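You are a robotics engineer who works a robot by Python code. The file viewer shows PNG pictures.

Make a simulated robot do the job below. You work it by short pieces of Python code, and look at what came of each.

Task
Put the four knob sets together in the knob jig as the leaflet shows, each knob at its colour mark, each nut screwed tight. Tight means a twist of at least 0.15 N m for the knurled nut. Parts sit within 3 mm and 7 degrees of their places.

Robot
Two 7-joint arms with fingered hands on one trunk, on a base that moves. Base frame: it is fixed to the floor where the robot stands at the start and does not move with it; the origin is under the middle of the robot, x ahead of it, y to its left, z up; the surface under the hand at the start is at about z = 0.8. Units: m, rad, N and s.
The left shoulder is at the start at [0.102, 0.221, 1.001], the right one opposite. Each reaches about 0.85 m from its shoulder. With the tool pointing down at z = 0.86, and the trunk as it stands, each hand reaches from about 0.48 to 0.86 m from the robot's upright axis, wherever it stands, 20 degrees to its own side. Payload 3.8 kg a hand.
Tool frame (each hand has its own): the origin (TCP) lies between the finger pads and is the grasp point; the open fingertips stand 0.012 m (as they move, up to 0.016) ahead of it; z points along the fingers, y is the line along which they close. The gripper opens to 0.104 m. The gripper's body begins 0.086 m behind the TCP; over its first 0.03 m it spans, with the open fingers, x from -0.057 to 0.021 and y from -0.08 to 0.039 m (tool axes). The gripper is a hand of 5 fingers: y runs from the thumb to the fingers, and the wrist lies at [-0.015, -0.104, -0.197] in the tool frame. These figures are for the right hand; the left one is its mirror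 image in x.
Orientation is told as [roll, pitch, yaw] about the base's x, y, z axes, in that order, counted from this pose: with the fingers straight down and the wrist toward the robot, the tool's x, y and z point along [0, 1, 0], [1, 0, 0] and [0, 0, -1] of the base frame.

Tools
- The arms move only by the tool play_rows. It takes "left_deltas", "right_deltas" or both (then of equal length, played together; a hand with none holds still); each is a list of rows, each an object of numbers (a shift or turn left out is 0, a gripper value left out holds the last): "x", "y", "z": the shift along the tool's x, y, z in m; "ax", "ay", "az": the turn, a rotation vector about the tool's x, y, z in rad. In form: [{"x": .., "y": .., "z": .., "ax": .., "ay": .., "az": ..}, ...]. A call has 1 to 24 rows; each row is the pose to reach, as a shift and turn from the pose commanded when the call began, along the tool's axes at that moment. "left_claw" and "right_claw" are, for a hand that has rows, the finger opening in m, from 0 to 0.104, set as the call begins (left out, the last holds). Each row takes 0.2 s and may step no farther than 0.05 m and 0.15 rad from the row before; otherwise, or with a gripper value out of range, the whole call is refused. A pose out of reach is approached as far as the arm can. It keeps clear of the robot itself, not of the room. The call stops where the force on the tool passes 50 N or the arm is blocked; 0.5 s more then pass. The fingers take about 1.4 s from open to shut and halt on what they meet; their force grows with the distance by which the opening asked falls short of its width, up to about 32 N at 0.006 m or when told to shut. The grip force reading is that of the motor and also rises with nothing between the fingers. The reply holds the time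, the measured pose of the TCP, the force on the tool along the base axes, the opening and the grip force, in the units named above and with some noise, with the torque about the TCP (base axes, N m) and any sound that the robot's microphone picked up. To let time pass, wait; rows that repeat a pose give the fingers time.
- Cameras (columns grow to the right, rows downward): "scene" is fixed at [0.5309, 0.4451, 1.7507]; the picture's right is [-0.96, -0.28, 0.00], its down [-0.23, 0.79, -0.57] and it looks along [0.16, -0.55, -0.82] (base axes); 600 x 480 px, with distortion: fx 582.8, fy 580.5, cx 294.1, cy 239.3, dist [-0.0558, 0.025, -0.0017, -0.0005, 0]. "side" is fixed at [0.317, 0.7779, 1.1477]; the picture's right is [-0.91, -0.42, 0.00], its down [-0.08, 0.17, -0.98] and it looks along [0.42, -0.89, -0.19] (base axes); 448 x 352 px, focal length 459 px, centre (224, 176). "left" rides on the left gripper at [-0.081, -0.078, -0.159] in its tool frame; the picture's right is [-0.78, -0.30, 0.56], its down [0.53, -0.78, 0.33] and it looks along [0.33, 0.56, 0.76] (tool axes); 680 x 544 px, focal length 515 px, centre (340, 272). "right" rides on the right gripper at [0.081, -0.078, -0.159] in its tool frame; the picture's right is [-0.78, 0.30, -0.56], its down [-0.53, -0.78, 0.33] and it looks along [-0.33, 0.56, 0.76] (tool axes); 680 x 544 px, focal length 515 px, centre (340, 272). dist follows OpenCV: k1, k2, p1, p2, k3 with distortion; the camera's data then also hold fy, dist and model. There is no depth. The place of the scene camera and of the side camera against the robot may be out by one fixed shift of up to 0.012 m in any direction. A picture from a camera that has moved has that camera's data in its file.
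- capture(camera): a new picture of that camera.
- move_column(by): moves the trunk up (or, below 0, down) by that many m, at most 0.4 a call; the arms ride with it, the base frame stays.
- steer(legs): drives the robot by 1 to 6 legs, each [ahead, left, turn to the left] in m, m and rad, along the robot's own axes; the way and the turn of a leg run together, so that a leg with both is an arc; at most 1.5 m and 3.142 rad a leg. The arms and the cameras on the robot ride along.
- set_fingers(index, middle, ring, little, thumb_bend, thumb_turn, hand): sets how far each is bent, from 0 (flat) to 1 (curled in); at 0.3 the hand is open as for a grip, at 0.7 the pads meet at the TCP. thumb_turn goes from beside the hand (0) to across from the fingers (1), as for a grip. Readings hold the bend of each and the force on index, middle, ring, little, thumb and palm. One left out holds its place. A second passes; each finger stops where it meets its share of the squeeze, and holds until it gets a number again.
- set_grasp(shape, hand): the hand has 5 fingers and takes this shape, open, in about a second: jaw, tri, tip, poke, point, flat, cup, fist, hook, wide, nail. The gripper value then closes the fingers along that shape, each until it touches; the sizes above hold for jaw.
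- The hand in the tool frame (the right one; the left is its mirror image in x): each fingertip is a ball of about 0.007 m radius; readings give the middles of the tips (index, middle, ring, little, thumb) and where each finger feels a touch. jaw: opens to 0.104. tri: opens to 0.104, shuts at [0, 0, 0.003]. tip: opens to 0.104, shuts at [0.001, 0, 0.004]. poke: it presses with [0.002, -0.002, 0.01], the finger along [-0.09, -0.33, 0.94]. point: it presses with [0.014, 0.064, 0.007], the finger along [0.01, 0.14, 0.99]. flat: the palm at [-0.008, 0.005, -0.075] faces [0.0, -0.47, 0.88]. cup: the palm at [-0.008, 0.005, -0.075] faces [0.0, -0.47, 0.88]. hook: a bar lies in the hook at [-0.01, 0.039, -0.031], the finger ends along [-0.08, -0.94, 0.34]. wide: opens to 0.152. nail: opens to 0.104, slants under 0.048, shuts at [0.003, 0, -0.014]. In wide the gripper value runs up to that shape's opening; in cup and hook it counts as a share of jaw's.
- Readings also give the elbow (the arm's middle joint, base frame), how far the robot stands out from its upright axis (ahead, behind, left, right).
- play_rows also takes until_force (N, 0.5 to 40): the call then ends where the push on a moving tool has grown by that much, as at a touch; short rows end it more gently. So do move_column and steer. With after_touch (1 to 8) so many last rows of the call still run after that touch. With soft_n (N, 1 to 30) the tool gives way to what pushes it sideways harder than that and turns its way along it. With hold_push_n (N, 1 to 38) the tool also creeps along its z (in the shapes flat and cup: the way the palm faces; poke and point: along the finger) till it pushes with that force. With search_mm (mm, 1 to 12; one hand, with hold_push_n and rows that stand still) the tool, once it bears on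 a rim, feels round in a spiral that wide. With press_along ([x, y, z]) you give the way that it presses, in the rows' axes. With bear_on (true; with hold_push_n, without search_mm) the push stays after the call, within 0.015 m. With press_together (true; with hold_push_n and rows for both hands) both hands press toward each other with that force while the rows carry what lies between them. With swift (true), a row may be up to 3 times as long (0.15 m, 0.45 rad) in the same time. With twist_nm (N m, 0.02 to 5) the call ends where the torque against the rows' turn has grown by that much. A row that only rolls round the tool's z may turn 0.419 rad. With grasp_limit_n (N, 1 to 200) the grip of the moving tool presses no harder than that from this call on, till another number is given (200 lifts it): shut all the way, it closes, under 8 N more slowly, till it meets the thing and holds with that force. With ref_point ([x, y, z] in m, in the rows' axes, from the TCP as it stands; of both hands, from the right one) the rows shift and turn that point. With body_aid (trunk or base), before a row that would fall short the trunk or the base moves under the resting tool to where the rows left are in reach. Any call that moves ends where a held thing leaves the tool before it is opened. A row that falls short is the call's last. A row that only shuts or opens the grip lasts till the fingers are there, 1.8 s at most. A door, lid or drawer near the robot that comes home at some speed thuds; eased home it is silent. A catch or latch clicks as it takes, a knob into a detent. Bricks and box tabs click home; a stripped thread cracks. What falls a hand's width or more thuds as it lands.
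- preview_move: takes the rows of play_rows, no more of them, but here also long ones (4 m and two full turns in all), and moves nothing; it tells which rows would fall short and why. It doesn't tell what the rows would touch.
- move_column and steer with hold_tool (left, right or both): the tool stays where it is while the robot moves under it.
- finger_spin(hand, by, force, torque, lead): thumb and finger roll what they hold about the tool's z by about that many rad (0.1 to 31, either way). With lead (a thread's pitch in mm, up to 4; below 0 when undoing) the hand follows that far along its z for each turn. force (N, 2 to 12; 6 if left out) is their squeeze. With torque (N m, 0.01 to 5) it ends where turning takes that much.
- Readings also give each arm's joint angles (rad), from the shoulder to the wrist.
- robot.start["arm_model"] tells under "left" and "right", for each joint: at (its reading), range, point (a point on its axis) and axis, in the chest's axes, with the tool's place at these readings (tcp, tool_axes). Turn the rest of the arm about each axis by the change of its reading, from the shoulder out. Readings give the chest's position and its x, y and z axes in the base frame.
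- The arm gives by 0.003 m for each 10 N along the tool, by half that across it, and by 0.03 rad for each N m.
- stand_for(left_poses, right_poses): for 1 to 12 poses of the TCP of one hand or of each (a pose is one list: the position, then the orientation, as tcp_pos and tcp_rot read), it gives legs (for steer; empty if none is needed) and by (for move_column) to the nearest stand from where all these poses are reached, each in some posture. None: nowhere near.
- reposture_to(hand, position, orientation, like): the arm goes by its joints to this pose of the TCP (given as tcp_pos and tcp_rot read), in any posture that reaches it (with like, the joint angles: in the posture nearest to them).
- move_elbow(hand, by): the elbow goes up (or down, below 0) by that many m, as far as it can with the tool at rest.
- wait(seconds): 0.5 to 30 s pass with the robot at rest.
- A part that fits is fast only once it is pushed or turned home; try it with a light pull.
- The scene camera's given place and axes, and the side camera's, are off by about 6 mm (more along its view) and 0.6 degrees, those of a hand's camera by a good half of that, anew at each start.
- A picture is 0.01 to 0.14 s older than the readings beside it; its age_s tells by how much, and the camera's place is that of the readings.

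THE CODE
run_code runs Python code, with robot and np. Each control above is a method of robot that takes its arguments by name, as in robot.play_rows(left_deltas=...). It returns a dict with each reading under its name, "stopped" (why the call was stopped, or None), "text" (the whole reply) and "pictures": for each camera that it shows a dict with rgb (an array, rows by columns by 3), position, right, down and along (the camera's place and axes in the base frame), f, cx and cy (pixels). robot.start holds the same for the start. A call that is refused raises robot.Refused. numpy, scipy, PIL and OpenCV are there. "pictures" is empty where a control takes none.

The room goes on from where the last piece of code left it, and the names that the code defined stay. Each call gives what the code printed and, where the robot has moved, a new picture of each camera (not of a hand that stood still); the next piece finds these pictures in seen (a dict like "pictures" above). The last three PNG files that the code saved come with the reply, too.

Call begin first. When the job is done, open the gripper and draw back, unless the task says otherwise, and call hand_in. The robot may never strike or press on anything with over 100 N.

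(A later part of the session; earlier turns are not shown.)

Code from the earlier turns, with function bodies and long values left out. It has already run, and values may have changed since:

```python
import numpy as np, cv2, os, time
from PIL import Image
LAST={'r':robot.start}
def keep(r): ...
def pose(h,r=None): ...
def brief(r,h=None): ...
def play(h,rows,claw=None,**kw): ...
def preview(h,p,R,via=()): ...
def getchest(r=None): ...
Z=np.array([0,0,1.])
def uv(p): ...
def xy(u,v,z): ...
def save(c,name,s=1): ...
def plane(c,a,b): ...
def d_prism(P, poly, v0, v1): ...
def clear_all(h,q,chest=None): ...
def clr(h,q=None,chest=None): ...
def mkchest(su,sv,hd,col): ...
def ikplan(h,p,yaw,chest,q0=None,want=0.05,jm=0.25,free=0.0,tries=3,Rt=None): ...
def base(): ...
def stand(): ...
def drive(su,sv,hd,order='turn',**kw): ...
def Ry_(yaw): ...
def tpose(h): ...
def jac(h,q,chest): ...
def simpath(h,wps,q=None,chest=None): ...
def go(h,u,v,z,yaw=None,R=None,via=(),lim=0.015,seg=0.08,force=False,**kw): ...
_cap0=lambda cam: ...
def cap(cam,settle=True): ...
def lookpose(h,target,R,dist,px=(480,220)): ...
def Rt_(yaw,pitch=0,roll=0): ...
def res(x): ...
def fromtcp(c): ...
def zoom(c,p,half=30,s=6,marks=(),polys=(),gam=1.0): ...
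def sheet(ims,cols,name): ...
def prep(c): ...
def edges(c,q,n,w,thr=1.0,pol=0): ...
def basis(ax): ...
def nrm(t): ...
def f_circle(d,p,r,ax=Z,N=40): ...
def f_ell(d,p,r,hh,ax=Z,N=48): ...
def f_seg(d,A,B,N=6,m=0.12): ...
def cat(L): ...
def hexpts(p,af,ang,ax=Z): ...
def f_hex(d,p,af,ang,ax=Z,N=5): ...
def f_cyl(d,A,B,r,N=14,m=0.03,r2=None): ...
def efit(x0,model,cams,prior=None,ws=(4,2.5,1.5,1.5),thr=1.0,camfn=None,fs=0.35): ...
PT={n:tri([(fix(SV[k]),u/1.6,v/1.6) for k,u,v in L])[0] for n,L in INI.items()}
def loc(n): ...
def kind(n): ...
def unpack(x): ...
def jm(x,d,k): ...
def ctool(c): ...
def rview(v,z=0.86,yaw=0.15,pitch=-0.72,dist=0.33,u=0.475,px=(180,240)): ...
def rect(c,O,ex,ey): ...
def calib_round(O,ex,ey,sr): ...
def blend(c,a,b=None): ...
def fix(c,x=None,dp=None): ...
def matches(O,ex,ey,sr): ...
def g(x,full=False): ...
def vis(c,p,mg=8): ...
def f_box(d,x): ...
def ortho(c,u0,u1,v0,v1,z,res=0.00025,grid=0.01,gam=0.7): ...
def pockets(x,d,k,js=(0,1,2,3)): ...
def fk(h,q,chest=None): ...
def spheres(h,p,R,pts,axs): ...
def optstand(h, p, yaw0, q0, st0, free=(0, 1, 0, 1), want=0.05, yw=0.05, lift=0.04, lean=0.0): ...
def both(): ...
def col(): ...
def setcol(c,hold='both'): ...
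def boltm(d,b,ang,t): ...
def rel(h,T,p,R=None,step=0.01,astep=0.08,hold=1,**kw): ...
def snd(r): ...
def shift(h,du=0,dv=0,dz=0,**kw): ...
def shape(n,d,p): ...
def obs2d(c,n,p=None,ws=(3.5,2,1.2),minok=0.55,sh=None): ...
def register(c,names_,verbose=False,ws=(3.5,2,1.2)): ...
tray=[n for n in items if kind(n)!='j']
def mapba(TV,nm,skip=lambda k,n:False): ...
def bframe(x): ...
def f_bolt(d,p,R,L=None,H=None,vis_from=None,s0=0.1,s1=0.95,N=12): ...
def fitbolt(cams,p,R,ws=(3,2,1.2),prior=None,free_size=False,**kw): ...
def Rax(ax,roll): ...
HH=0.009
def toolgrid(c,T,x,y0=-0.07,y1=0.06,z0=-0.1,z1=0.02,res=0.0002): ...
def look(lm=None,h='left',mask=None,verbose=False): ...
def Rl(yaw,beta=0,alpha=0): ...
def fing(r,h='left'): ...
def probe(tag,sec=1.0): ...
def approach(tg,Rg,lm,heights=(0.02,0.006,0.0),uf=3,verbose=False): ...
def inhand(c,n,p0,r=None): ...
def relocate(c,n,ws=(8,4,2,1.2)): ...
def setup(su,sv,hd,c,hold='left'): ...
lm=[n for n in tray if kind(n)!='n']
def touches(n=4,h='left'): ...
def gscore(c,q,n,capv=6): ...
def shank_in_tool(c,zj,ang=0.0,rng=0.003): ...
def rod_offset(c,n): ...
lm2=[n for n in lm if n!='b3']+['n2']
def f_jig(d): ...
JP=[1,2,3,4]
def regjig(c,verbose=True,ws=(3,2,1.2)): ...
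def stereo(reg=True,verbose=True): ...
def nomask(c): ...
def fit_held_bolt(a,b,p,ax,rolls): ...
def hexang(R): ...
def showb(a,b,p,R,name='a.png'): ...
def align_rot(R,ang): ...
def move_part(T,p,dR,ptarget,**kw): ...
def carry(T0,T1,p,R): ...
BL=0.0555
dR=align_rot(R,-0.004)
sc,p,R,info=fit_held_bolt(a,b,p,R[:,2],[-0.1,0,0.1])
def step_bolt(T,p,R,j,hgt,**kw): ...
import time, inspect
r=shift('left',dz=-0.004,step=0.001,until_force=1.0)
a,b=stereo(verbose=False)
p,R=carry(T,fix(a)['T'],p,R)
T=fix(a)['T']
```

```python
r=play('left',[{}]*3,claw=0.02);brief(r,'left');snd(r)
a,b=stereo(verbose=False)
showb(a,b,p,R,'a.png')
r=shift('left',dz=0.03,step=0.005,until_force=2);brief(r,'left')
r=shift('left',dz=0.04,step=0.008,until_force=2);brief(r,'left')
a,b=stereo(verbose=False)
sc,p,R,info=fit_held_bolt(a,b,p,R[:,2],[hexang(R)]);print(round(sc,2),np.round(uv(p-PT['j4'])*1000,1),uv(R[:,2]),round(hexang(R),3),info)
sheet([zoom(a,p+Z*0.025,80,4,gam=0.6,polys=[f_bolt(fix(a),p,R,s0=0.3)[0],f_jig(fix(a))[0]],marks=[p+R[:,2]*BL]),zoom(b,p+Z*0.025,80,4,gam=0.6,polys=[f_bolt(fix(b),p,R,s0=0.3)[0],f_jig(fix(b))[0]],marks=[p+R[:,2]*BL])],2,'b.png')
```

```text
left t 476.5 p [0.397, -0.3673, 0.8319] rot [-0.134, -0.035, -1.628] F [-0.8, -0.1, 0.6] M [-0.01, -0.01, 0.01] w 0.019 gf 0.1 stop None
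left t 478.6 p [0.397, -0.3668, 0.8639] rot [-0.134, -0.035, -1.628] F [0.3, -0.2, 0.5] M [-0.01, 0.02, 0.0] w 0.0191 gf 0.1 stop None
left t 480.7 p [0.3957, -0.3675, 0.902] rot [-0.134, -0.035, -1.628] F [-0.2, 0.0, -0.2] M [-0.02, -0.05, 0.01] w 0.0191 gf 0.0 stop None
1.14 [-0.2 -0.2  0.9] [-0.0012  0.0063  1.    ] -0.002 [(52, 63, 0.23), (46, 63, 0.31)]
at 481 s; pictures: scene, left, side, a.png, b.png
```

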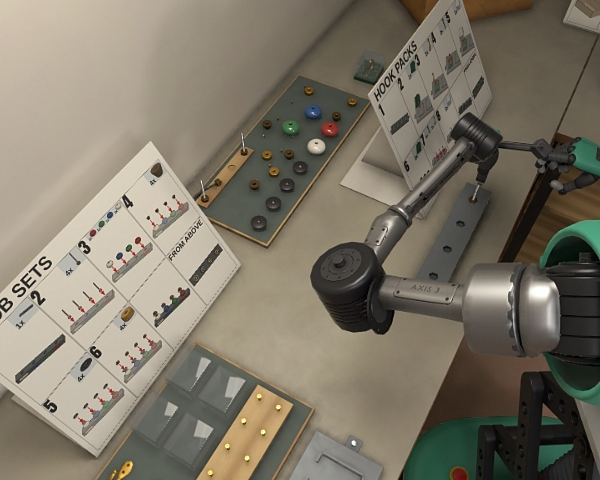

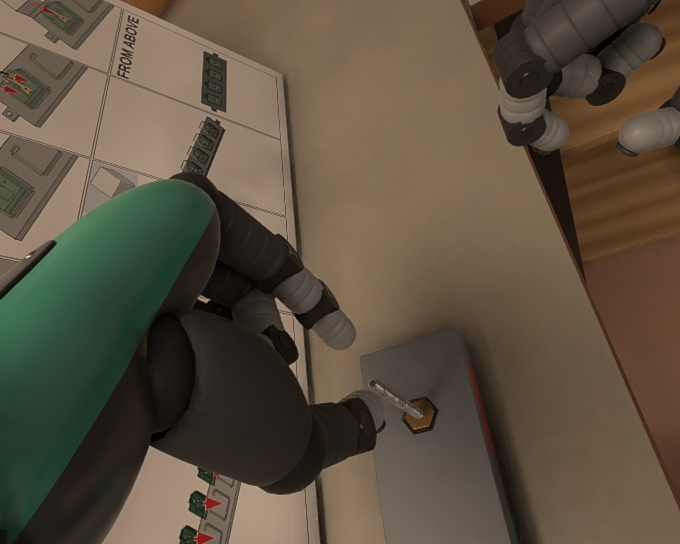

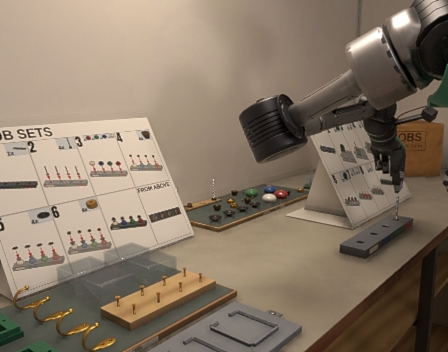

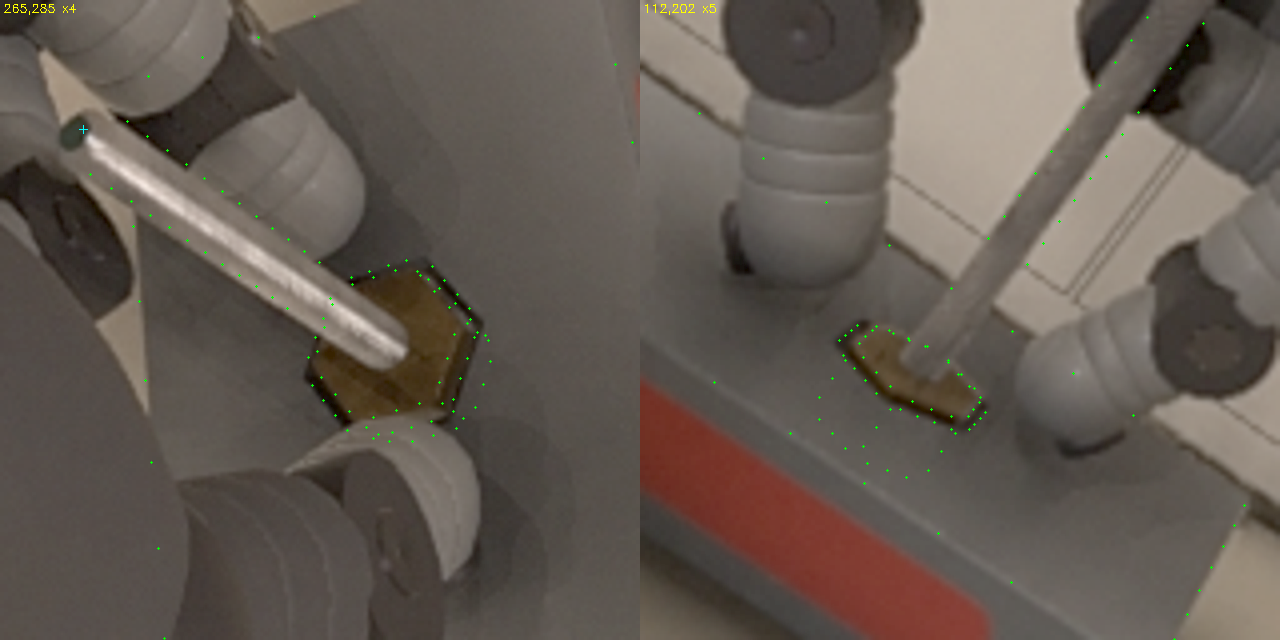

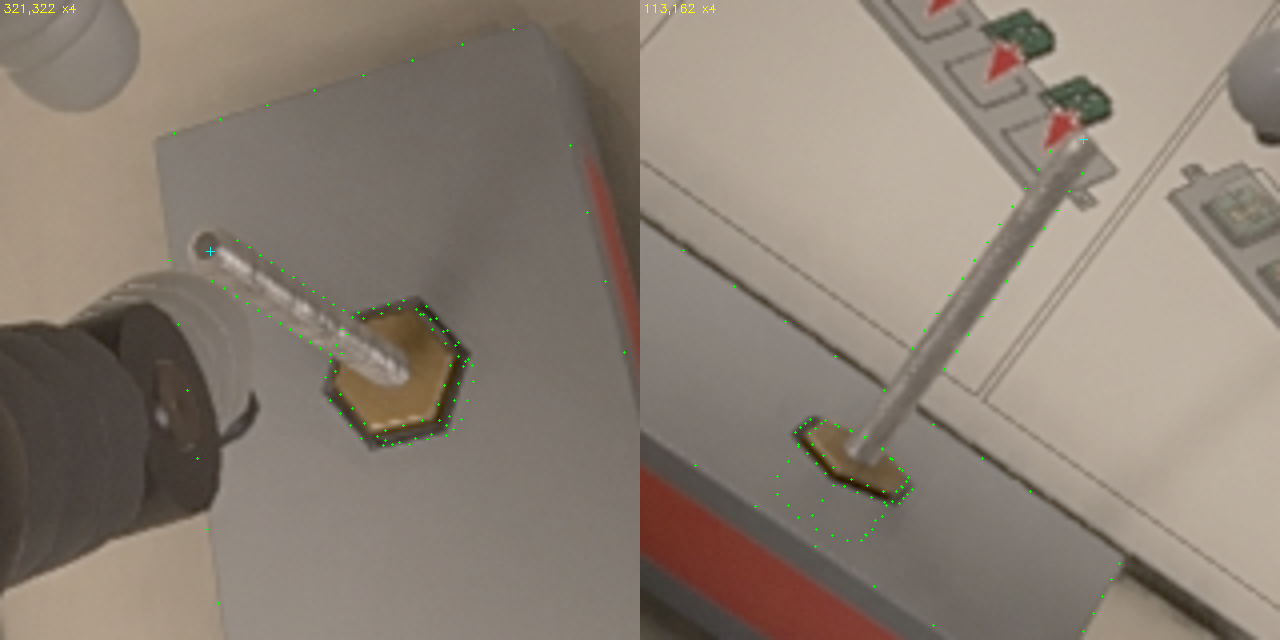

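```python
print(JP,tray,lm,lm2)
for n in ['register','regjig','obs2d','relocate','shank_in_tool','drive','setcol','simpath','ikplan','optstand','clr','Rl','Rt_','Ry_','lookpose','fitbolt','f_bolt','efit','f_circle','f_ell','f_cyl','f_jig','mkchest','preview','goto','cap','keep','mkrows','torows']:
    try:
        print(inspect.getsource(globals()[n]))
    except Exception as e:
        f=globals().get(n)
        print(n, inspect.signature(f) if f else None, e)
print({k:np.round(uv(v),4).tolist() for k,v in PT.items()})
```

```text
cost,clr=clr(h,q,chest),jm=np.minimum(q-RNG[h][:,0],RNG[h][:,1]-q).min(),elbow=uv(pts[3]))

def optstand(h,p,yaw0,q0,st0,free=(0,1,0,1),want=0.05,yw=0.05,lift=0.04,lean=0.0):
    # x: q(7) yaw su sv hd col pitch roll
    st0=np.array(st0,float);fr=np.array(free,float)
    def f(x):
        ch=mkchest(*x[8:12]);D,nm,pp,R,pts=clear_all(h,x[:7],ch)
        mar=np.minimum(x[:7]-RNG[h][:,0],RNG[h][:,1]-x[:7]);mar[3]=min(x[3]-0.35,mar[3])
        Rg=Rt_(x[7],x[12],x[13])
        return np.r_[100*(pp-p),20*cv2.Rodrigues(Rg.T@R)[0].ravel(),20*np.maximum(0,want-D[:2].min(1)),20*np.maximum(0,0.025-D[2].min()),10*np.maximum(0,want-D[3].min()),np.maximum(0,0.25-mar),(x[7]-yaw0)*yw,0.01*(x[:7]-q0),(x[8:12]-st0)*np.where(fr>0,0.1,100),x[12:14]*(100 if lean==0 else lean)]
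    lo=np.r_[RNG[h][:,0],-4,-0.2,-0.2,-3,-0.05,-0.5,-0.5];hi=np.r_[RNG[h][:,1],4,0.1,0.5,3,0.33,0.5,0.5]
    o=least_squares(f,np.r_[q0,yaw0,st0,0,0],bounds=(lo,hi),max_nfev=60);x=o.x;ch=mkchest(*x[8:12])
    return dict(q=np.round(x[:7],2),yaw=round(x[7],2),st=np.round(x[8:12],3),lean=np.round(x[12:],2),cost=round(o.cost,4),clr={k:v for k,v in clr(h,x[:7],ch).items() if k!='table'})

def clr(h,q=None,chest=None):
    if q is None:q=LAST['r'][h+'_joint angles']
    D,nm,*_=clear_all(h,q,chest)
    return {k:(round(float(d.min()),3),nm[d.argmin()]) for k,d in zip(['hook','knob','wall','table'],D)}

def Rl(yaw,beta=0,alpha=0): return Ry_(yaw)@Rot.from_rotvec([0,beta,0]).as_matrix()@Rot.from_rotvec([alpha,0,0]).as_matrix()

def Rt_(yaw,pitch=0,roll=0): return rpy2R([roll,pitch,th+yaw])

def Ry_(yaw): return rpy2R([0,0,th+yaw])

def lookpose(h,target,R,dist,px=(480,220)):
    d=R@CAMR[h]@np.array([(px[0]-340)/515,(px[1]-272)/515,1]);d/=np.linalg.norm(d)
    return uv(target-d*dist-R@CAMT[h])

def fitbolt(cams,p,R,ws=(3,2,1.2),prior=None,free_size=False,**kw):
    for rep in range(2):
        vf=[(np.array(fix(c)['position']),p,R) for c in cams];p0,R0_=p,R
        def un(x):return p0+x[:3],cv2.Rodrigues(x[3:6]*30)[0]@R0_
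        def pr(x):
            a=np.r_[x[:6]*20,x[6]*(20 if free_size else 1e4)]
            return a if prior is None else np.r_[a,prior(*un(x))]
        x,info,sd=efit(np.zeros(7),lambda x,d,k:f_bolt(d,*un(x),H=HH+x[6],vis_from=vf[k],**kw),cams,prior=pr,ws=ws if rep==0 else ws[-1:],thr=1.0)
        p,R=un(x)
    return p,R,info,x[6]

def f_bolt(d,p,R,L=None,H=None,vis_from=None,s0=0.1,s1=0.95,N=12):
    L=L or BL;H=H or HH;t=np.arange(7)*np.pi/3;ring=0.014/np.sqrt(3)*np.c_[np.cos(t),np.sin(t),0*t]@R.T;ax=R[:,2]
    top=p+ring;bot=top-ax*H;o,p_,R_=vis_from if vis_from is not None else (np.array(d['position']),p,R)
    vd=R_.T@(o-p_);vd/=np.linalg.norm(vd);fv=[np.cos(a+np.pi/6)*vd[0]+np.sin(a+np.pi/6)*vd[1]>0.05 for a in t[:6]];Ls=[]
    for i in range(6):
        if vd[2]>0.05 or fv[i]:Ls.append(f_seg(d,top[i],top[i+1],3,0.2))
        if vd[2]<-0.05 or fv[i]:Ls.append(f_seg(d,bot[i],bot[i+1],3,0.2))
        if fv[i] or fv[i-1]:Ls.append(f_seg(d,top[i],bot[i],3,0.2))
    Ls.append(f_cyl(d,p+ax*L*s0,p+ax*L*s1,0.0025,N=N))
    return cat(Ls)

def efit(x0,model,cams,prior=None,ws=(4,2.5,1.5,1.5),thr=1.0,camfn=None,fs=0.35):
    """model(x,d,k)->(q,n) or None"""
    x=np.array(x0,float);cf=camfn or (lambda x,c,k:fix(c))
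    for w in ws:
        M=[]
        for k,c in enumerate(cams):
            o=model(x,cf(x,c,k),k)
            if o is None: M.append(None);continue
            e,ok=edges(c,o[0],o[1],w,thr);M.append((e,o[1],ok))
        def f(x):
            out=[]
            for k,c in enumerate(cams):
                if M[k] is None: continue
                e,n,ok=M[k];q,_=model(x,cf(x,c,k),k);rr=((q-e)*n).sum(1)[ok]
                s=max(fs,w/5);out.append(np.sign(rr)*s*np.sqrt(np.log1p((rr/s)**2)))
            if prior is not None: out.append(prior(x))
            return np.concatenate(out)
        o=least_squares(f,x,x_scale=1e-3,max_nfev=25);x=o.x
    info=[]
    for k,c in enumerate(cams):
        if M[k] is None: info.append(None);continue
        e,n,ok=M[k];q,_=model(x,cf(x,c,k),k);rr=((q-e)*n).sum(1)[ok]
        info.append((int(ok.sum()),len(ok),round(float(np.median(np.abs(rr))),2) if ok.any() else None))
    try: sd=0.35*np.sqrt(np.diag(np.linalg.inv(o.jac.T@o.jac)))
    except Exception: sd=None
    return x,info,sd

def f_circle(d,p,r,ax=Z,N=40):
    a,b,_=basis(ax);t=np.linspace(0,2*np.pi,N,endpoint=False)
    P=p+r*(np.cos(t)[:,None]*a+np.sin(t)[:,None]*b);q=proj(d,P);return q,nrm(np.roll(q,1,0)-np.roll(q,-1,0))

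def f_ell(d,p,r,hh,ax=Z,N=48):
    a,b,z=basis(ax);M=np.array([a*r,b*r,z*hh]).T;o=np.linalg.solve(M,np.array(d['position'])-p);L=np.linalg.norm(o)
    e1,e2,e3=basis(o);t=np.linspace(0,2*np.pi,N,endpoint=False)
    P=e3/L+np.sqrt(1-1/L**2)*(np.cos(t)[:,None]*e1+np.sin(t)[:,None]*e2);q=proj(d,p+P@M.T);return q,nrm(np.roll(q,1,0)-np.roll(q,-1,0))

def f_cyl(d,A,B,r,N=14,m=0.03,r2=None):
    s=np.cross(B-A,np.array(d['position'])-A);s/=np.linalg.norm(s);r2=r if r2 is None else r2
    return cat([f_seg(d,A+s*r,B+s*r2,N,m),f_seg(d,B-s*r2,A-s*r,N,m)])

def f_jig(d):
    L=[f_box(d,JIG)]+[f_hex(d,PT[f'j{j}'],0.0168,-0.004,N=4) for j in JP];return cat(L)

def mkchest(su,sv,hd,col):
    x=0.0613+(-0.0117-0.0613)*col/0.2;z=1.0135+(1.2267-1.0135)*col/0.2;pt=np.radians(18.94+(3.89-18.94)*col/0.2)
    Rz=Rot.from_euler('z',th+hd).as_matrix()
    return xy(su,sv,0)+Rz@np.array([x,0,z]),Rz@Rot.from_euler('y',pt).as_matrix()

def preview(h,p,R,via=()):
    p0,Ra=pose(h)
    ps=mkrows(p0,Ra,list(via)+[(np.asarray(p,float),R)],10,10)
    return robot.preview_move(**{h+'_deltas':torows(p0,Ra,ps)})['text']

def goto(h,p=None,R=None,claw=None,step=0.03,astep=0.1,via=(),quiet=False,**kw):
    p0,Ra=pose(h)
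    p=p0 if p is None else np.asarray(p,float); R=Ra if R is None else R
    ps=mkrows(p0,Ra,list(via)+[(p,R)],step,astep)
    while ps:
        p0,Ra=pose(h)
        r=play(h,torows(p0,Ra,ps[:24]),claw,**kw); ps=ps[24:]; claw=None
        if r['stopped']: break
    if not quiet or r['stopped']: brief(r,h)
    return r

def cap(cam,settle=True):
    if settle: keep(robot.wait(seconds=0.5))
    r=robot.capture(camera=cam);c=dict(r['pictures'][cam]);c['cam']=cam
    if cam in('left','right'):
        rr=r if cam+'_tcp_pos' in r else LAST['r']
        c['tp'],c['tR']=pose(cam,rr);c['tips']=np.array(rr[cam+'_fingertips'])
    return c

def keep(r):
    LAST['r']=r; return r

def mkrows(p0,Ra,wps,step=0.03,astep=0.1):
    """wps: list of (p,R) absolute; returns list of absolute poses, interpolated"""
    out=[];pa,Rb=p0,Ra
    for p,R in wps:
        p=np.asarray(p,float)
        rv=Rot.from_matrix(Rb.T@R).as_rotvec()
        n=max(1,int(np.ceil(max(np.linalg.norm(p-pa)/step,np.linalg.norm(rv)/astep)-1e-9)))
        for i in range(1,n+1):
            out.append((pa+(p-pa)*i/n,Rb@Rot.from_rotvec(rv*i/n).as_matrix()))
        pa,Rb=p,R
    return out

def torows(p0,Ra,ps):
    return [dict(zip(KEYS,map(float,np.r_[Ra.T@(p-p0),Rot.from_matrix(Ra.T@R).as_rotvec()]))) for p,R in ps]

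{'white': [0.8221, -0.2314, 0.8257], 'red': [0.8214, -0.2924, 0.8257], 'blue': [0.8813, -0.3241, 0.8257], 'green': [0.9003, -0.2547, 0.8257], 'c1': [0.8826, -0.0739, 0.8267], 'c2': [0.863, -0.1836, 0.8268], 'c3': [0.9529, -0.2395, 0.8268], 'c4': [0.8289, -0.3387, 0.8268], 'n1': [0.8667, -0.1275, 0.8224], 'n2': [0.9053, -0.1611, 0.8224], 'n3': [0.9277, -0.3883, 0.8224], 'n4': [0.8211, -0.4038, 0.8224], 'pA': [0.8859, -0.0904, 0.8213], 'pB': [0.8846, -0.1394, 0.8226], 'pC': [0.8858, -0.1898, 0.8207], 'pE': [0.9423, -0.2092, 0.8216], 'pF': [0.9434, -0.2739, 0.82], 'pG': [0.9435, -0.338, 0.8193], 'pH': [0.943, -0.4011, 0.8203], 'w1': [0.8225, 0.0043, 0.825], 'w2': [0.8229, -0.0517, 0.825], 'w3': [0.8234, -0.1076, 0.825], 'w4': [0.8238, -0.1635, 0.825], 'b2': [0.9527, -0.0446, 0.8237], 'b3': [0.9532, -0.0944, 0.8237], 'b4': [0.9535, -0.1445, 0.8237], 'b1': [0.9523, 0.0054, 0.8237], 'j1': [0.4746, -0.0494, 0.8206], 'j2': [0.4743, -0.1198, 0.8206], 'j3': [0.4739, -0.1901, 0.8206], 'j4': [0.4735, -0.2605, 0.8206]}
at 481 s; pictures: none, as the robot has not moved
```

```python
for L in (tray,lm,lm2):
    if 'b3' in L:L.remove('b3')
go('left',0.55,-0.05,0.92,yaw=-1.3,via=[(0.475,-0.25,0.92,-1.5),(0.475,-0.14,0.92,-1.5)])
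go('left',0.72,-0.02,0.90,yaw=-0.3)
setup(0.08,0.0,-1.03,0.12)
print(clr('left'),clr('right'),tpose('right'))
Rb=Rl(0.52,-0.09,-0.05)
tg=uv(PT['b4'])
wps=[(xy(0.84,-0.02,0.90),Ry_(0.3)),(xy(0.90,-0.06,0.905),Rb),(xy(tg[0],tg[1],0.905),Rb),(xy(tg[0],tg[1],0.834),Rb)]
print(simpath('left',wps));print(preview('left',*wps[-1],via=wps[:-1]))
```

```text
left at [ 0.5518 -0.0488  0.9188] -1.298 {'hook': (0.099, 'idx'), 'knob': (0.281, 'lit'), 'wall': (0.396, 'lit'), 'table': (0.235, 'wrist')} q [0.468, 1.991, -0.892, 2.375, 1.042, -0.384, 0.682]
left at [ 0.7215 -0.0218  0.9005] -0.294 {'hook': (0.089, 'cam'), 'knob': (0.125, 'lit'), 'wall': (0.243, 'lit'), 'table': (0.213, 'wrist')} q [0.62, 1.721, -0.939, 2.014, 0.813, -0.956, 1.445]
stand [ 0.0785  0.0018 -1.0289] None [0.551, 0.384, 0.601, 0.442] None
col 0.12 None
{'hook': (0.093, 'cam'), 'knob': (0.126, 'lit'), 'wall': (0.245, 'lit'), 'table': (0.215, 'wrist')} {'hook': (0.171, 'tip'), 'knob': (0.648, 'tip'), 'wall': (0.623, 'tip'), 'table': (0.065, 'wrist')} (array([ 0.3687, -0.4115,  0.8752]), np.float64(0.15209142453120048))
(array([ 1.1667,  0.821 , -0.6609,  0.6168,  0.3242, -1.2331,  1.347 ]), {'hook': (0.041, 'cam'), 'knob': (0.061, 'lit'), 'wall': (0.023, 'idx'), 'table': (0.137, 'wrist')}, np.float64(1.8791554824714082e-06))
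every row is in reach
left fingertips at the last pose, as now bent (base frame): [[0.907, -0.368, 0.829], [0.882, -0.361, 0.879], [0.873, -0.346, 0.886], [0.868, -0.334, 0.89], [0.874, -0.377, 0.829]]
at 492 s; pictures: scene, right, left, side
```

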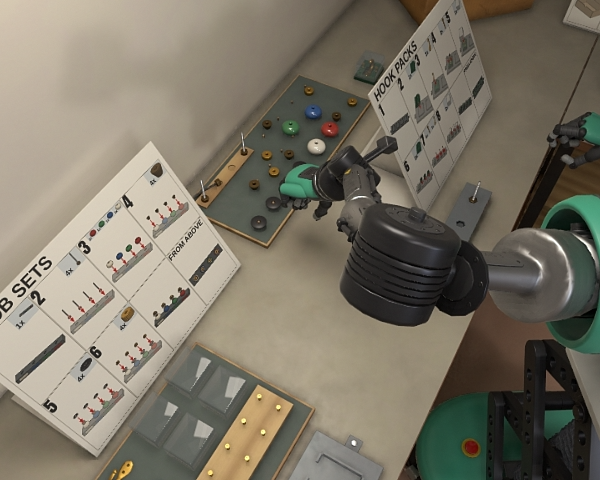

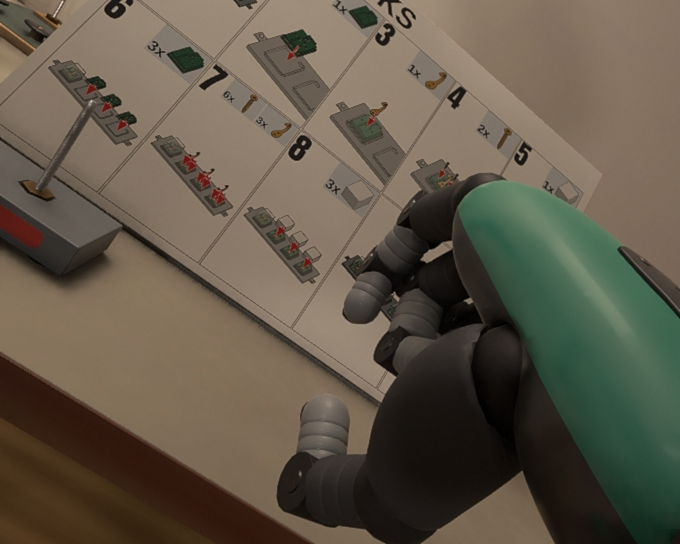

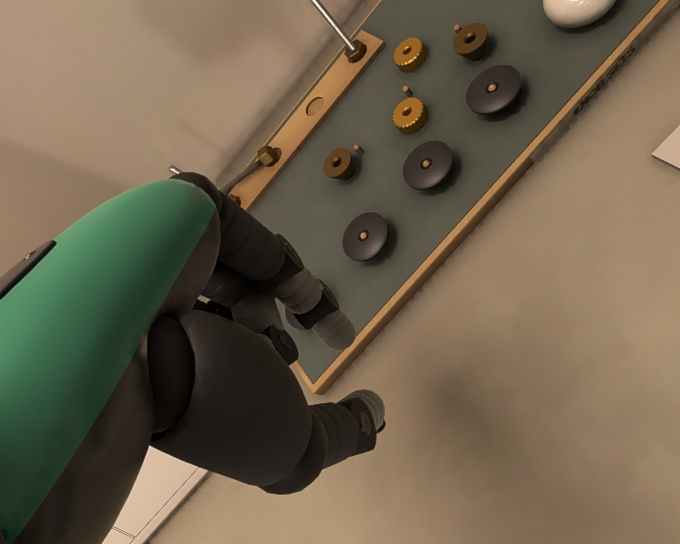

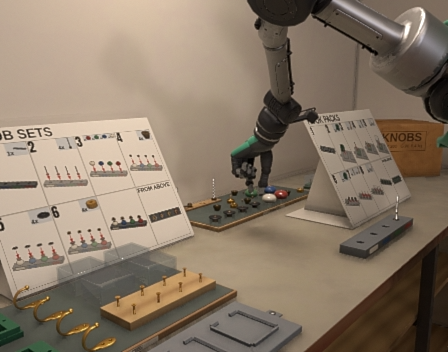

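```python
def bolt_target(n,R): return PT[n]+Z*0.008-R@np.array([-0.0004,0.0007,0.0035])
tg=bolt_target('b4',Rb);t=uv(tg)
go('left',t[0],t[1],0.905,R=Rb,via=[(0.84,-0.02,0.90,0.3),(0.90,-0.06,0.905,Rb)],claw=0.023)
c=look(lm2,verbose=True);print(np.round(uv(fix(c)['T'][0]-tg)*1000,1))
r=rel('left',fix(c)['T'],tg+Z*0.062,Rb,step=0.005,until_force=2)
c=look(lm2,verbose=True);print(np.round(uv(fix(c)['T'][0]-tg)*1000,1))
Image.fromarray(zoom(c,PT['b4']+Z*0.025,100,4,gam=0.6,polys=[f_bolt(fix(c),PT['b4'],Rax(Z,0))[0]],marks=[PT['b4']+Z*BL])).save('a.png')
```

```text
left at [ 0.9521 -0.1438  0.9054] 0.526 {'hook': (0.058, 'fore'), 'knob': (0.174, 'lit'), 'wall': (0.025, 'idx'), 'table': (0.171, 'elbow')} q [1.215, 0.899, -0.632, 0.782, 0.339, -1.401, 1.297]
reg ['c3', 'b4', 'n2'] [-0.8  0.1 -0.1  0.   0.3 -0.2] [0.1 0.4 0.7]
[-0.5  0.3 70.3]
reg ['c3', 'b4'] [0.  0.6 0.  0.  0.  0.5] [0.1 0.2]
[ 0.   0.2 61.9]
at 499 s; pictures: scene, left, side, a.png
```

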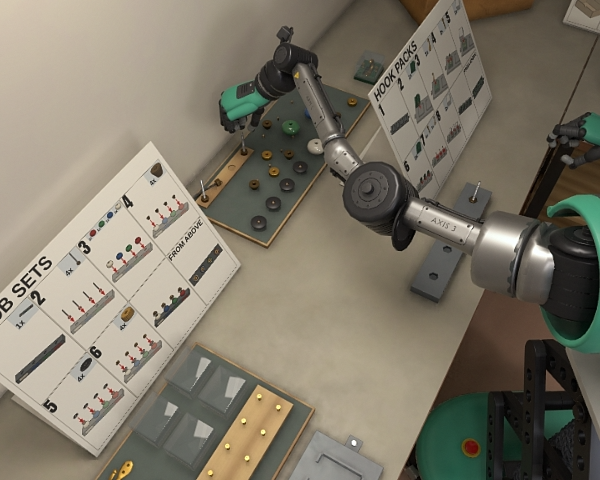

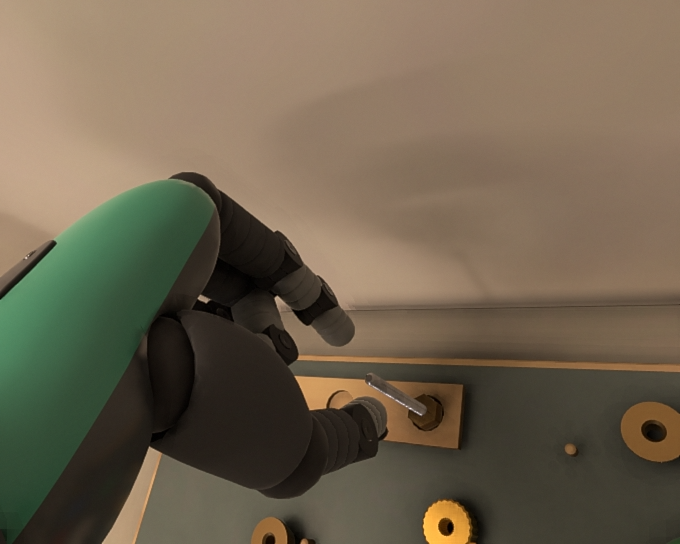

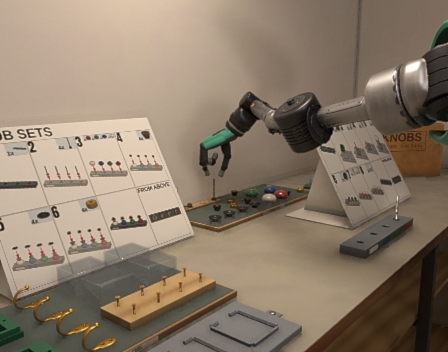

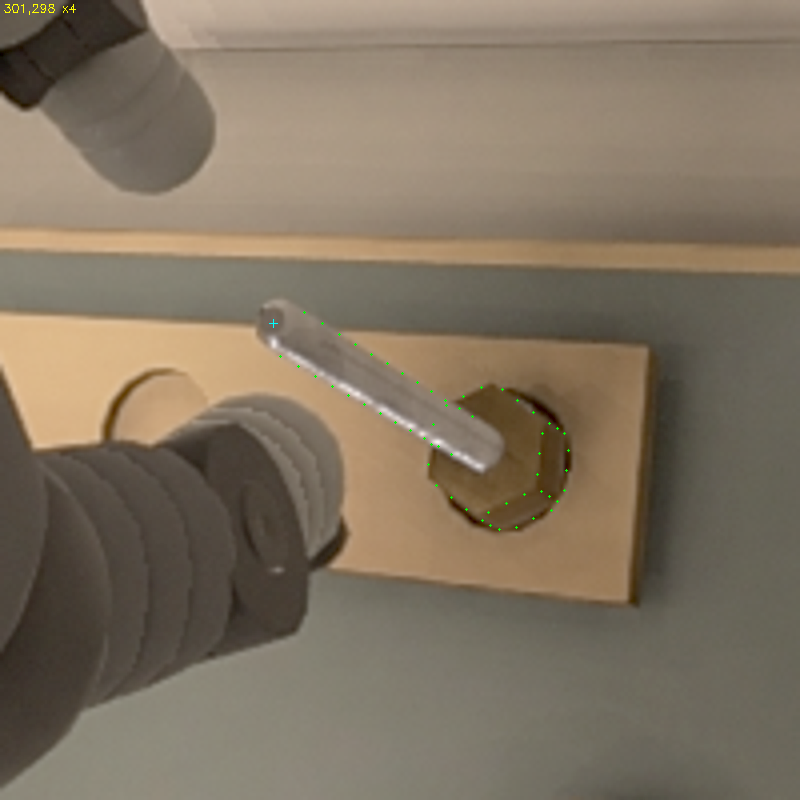

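```python
c=approach(tg,Rb,lm2,heights=(0.03,0.008,0.0),uf=2)
at,q=rod_offset(c,'b4')
r=play('left',[{}]*2,claw=0.010);c=look(lm2);at,q=rod_offset(c,'b4');print(c['tips'][[0,4]])
Image.fromarray(zoom(c,(335,355),80,5,gam=0.6,polys=[q])).save('a.png');brief(LAST['r'],'left')
```

```text
off [-1.7 -0.8 28.8]
  off [-0.5  0.1  8.5]
  off [ 1.  -0.4  0.2]
  rod at pinch level [0.52 0.25 3.5 ] zj 11.5 [(64, 68, 0.24)]
  rod at pinch level [1.25 1.27 3.5 ] zj 12.5 [(50, 68, 0.28)]
[[-0.0009  0.0126  0.0039]
 [ 0.0006 -0.0131  0.0033]]
left t 507.1 p [0.8885, -0.3728, 0.8347] rot [-0.09, -0.052, 0.281] F [0.0, -0.2, 1.0] M [-0.02, 0.01, -0.01] w 0.0091 gf 0.1 stop None
at 507 s; pictures: scene, left, side, a.png
```

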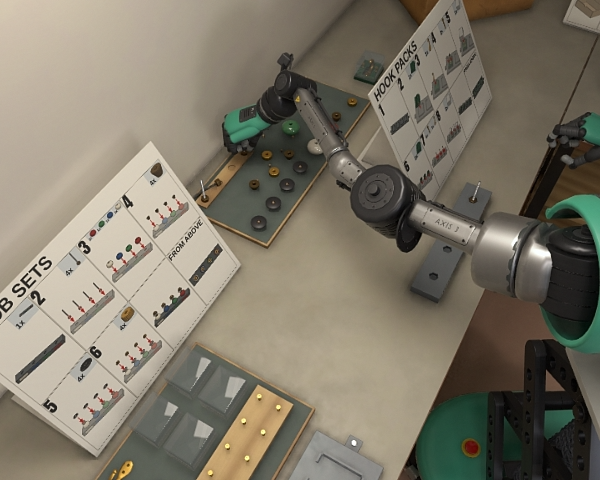

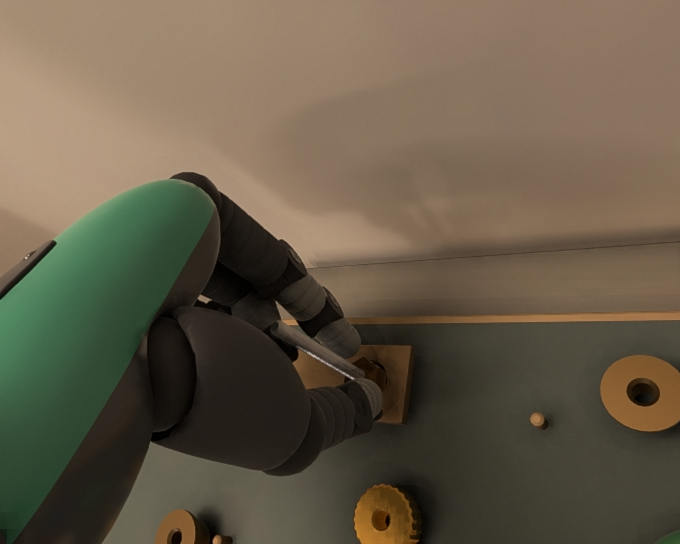

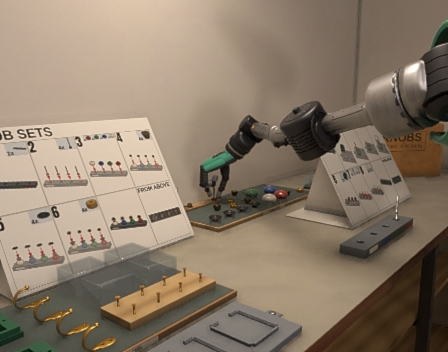

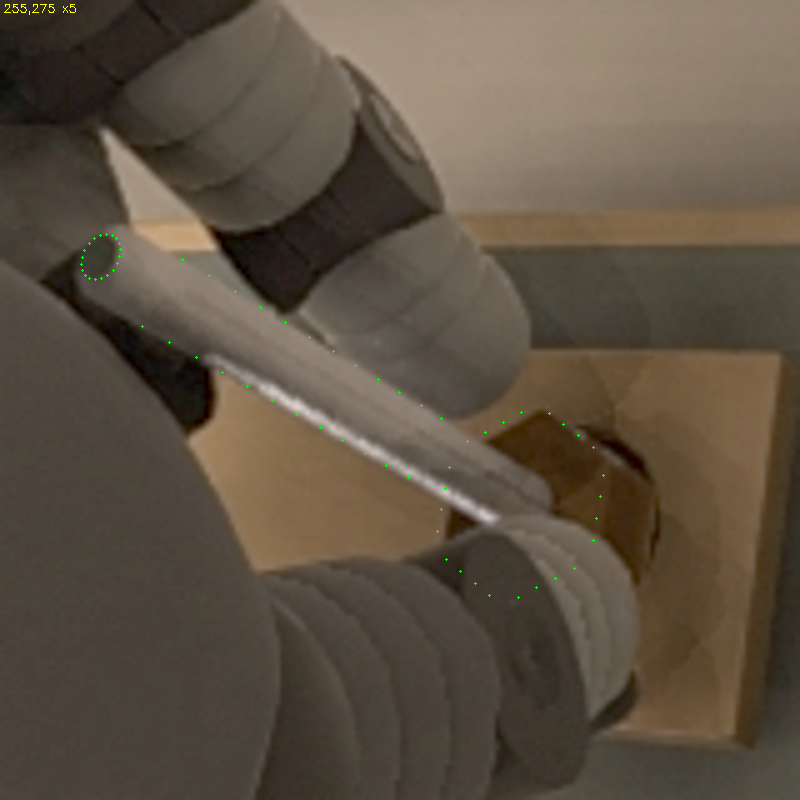

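```python
def rod3(n,k=3,lmk=None,show=True):
    out=[]
    for i in range(k):
        c=look(lmk or lm2,verbose=(i==0));d=fix(c);T=d['T'];j0=T[1].T@(PT[n]-T[0]);c2=dict(c);c2['mask']=None
        zz=[]
        x,info,q=shank_in_tool(c,j0[2])
        def m(x,d,k):
            p=T[0]+T[1]@x
            return cat([f_cyl(d,p+Z*BL*0.05,p+Z*BL*0.9,0.0025,N=14),f_circle(d,p+Z*BL,0.0015,N=20),f_hex(d,p,0.014,0.0,N=5)])
        x3,info,sd=efit(np.r_[x,j0[2]],m,[c2],ws=(2.5,1.5,1.0),prior=lambda x:np.r_[(x[2]-j0[2])*100])
        up=T[1].T@Z;at=x3+up*(0.0035-x3[2])/up[2];at2=np.r_[x,j0[2]]+up*(0.0035-j0[2])/up[2]
        print(' j0',np.round(j0*1000,1),'2dof at',np.round(at2[:2]*1000,2),'3dof',np.round(x3*1000,1),'at',np.round(at[:2]*1000,2),info,'tcp z',round(c['tp'][2],4));out.append(np.r_[at[:2],x3[2],at2[:2],j0[2]])
    if show:Image.fromarray(zoom(c,(335,355),80,5,gam=0.6,polys=[m(x3,d,0)[0]])).save('a.png')
    return np.median(out,0),c
o,c=rod3('b4',4);print(o*1000)
```

```text
reg ['c3', 'n2'] [-0.4  1.2  1.2 -0.1  0.2  0.3] [0.1 0.7]
 j0 [ 1.1 -0.2 12.6] 2dof at [1.34 1.43] 3dof [ 0.3 -1.1  9.7] at [-0.26 -0.76] [(68, 78, 0.32)] tcp z 0.8347
 j0 [ 1.1 -0.2 12.5] 2dof at [1.31 1.37] 3dof [ 0.2 -1.2  9.5] at [-0.35 -0.89] [(68, 78, 0.33)] tcp z 0.8347
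 j0 [ 1.1 -0.2 12.6] 2dof at [1.33 1.38] 3dof [ 0.4 -1.   9.8] at [-0.21 -0.71] [(67, 78, 0.31)] tcp z 0.8347
 j0 [ 1.1 -0.2 12.6] 2dof at [1.33 1.39] 3dof [ 0.4 -1.   9.8] at [-0.19 -0.69] [(66, 78, 0.27)] tcp z 0.8347
[-0.2378 -0.7332  9.7757  1.3323  1.3854 12.5666]
at 509 s; pictures: scene, side, a.png
```

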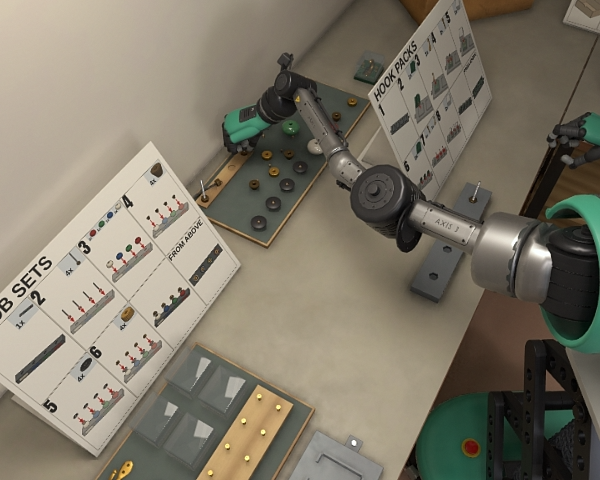

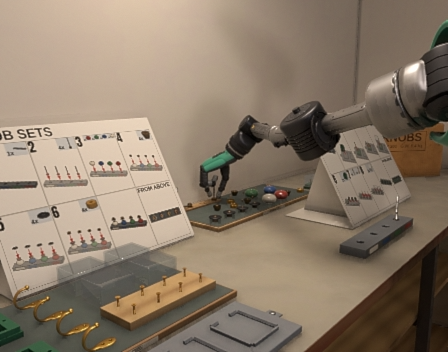

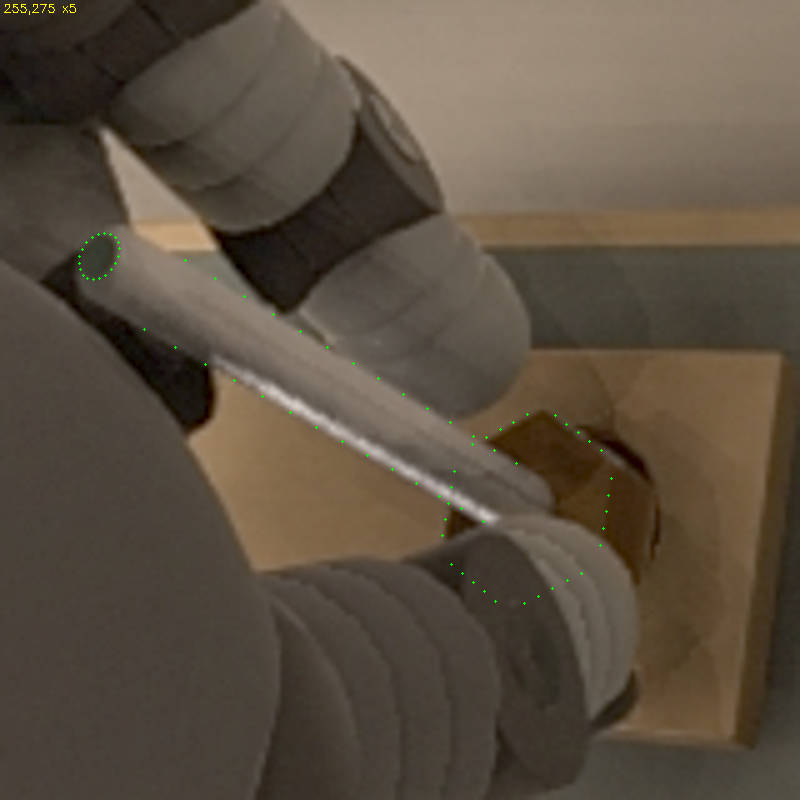

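```python
def rod2(zj,show=True):
    c=cap('left');T=fix(c)['T'];x,info,q=shank_in_tool(c,zj);up=T[1].T@Z
    at=np.r_[x,zj]+up*(0.0035-zj)/up[2];print('  rod',np.round(at[:2]*1000,2),info,'tcp',np.round(uv(c['tp']),4),'camT',np.round(uv(ctool(c)[0]),4))
    if show:Image.fromarray(zoom(c,(335,355),80,5,gam=0.6,polys=[q])).save('a.png')
    return at,c
at,c=rod2(0.0112)
T=pose('left');dx=T[1]@np.array([at[0]+0.0004,at[1]-0.0005,0]);dx[2]=0
r=rel('left',T,T[0]+dx,step=0.002);at,c=rod2(0.0112)
```

```text
rod [0.54 0.3 ] [(57, 68, 0.36)] tcp [ 0.9526 -0.1451  0.8347] camT [ 0.955  -0.1465  0.8355]
  rod [-0.06  0.6 ] [(58, 68, 0.34)] tcp [ 0.9529 -0.1443  0.8352] camT [ 0.9536 -0.1451  0.8344]
at 511 s; pictures: scene, side, a.png
```

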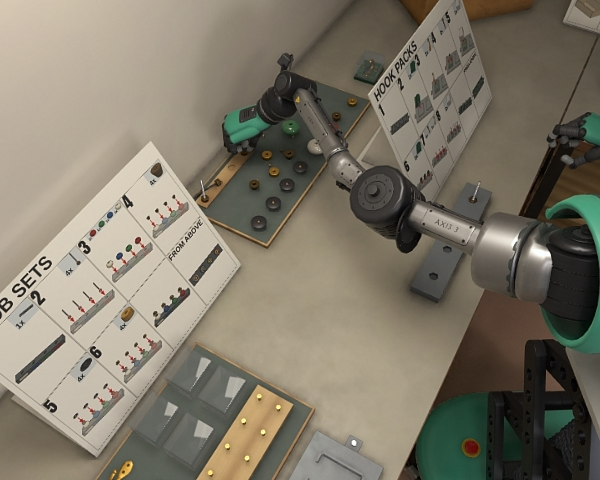

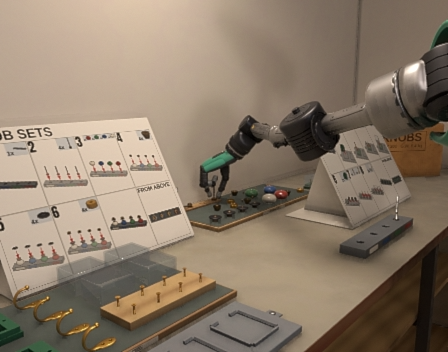

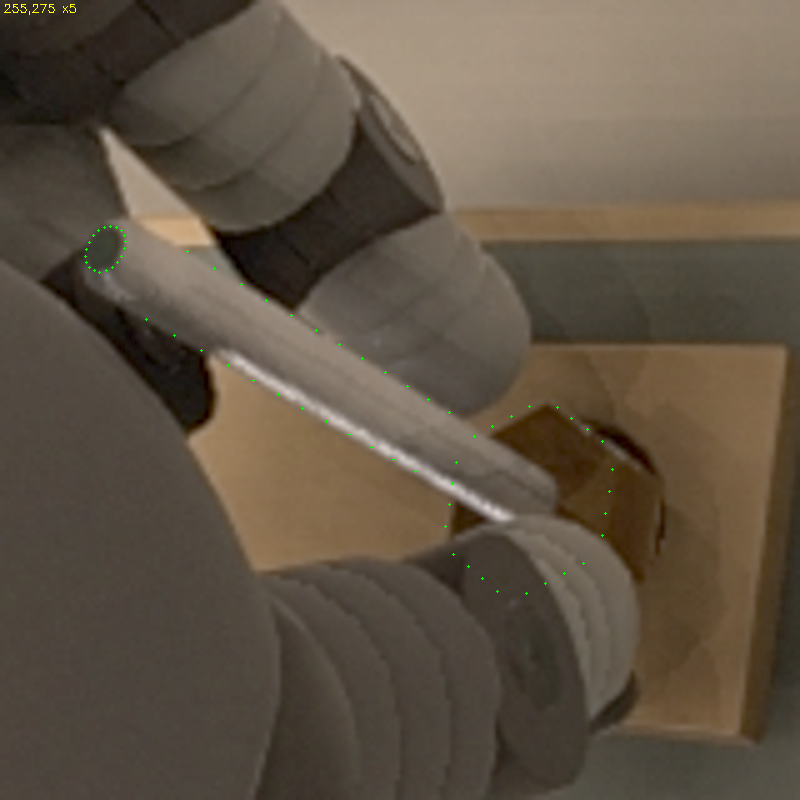

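```python
r=play('left',[{}]*2,claw=0.006,grasp_limit_n=3)
r=play('left',[{}]*4,claw=0.0,grasp_limit_n=3);brief(r,'left');snd(r)
m,F=touches(3)
at,c=rod2(0.0112)
```

```text
left t 512.5 p [0.889, -0.3721, 0.8352] rot [-0.089, -0.051, 0.281] F [0.9, -0.2, 0.0] M [0.02, 0.0, 0.0] w 0.0099 gf 2.8 stop None
  touch [[-0.2, 3.1, 1.9], [-0.3, -0.7, 3.1]] ff 0.7 0.7 w 0.0099 tips [[-0.5, 9.9, 3.0], [-0.6, -7.7, 2.5]] F [-0.11  0.16  0.16] z 0.8352
  rod [-3.29 -2.12] [(44, 68, 0.34)] tcp [ 0.9529 -0.1443  0.8352] camT [ 0.9536 -0.1451  0.8344]
at 515 s; pictures: scene, side, a.png
```

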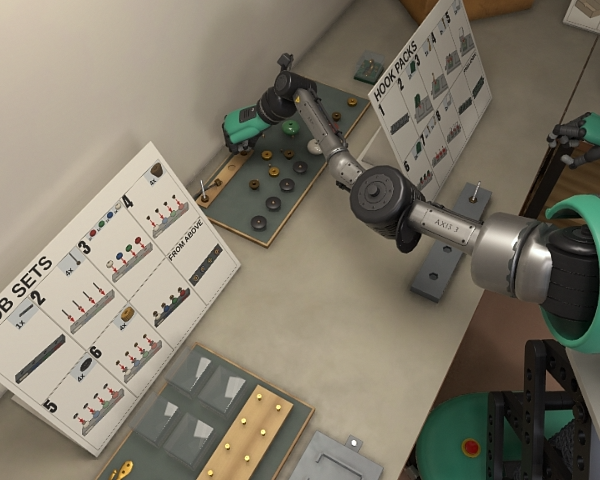

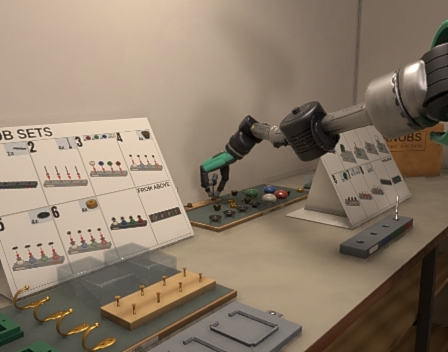

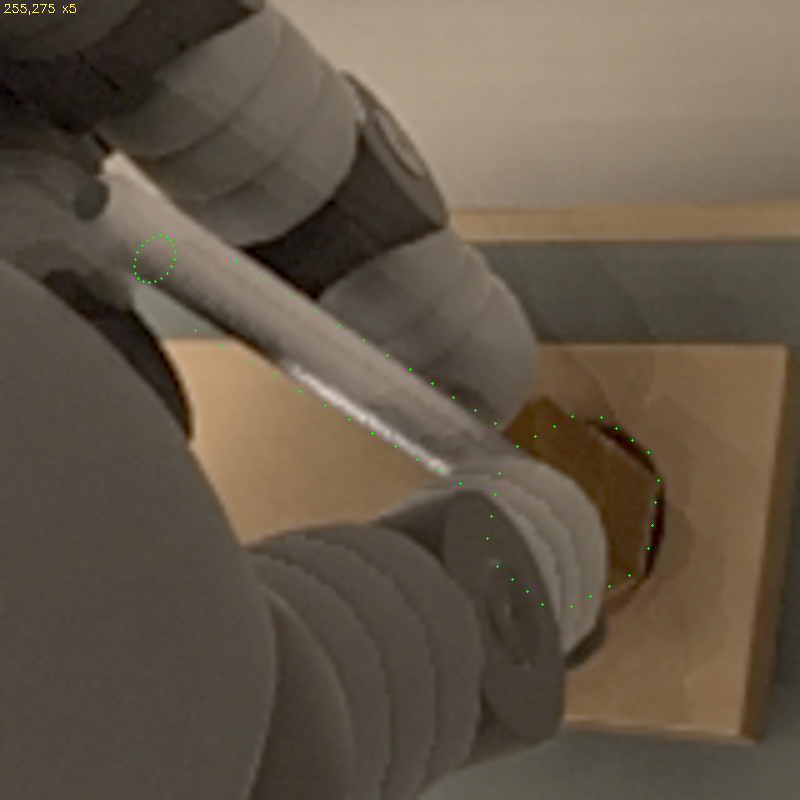

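```python
r=play('left',[{}]*4,claw=0.0,grasp_limit_n=3.4);m,F=touches(3)
if abs(np.nanmean(m[:,0])+0.0007)<0.0009:
    r=shift('left',dz=0.004,step=0.001);m,F=touches(2)
    c=cap('left');z1=zoom(c,(335,355),80,4,gam=0.6)
    if abs(np.nanmean(m[:,0])+0.0007)<0.001:
        r=shift('left',dz=0.04,step=0.005);m,F=touches(2)
    c=cap('left');sheet([z1,zoom(c,(335,355),80,4,gam=0.6)],2,'a.png')
```

```text
touch [[-0.4, 3.3, 3.2], [-0.5, -0.9, 3.0]] ff 1.8 1.9 w 0.0068 tips [[-1.7, 9.3, 4.0], [-0.9, -8.2, 1.6]] F [ 0.   -0.24  0.08] z 0.8353
  touch [[-0.8, 3.1, 3.1], [-1.0, -0.8, 3.1]] ff 1.8 1.7 w 0.0068 tips [[-1.7, 9.3, 4.0], [-0.9, -8.2, 1.6]] F [-0.09  0.01 -0.19] z 0.838
  touch [[-0.6, 3.4, 3.1], [-0.4, -0.4, 2.6]] ff 1.9 1.8 w 0.0068 tips [[-1.7, 9.3, 4.0], [-0.9, -8.2, 1.6]] F [ 0.08  0.01 -0.08] z 0.8797
at 523 s; pictures: scene, left, side, a.png
```

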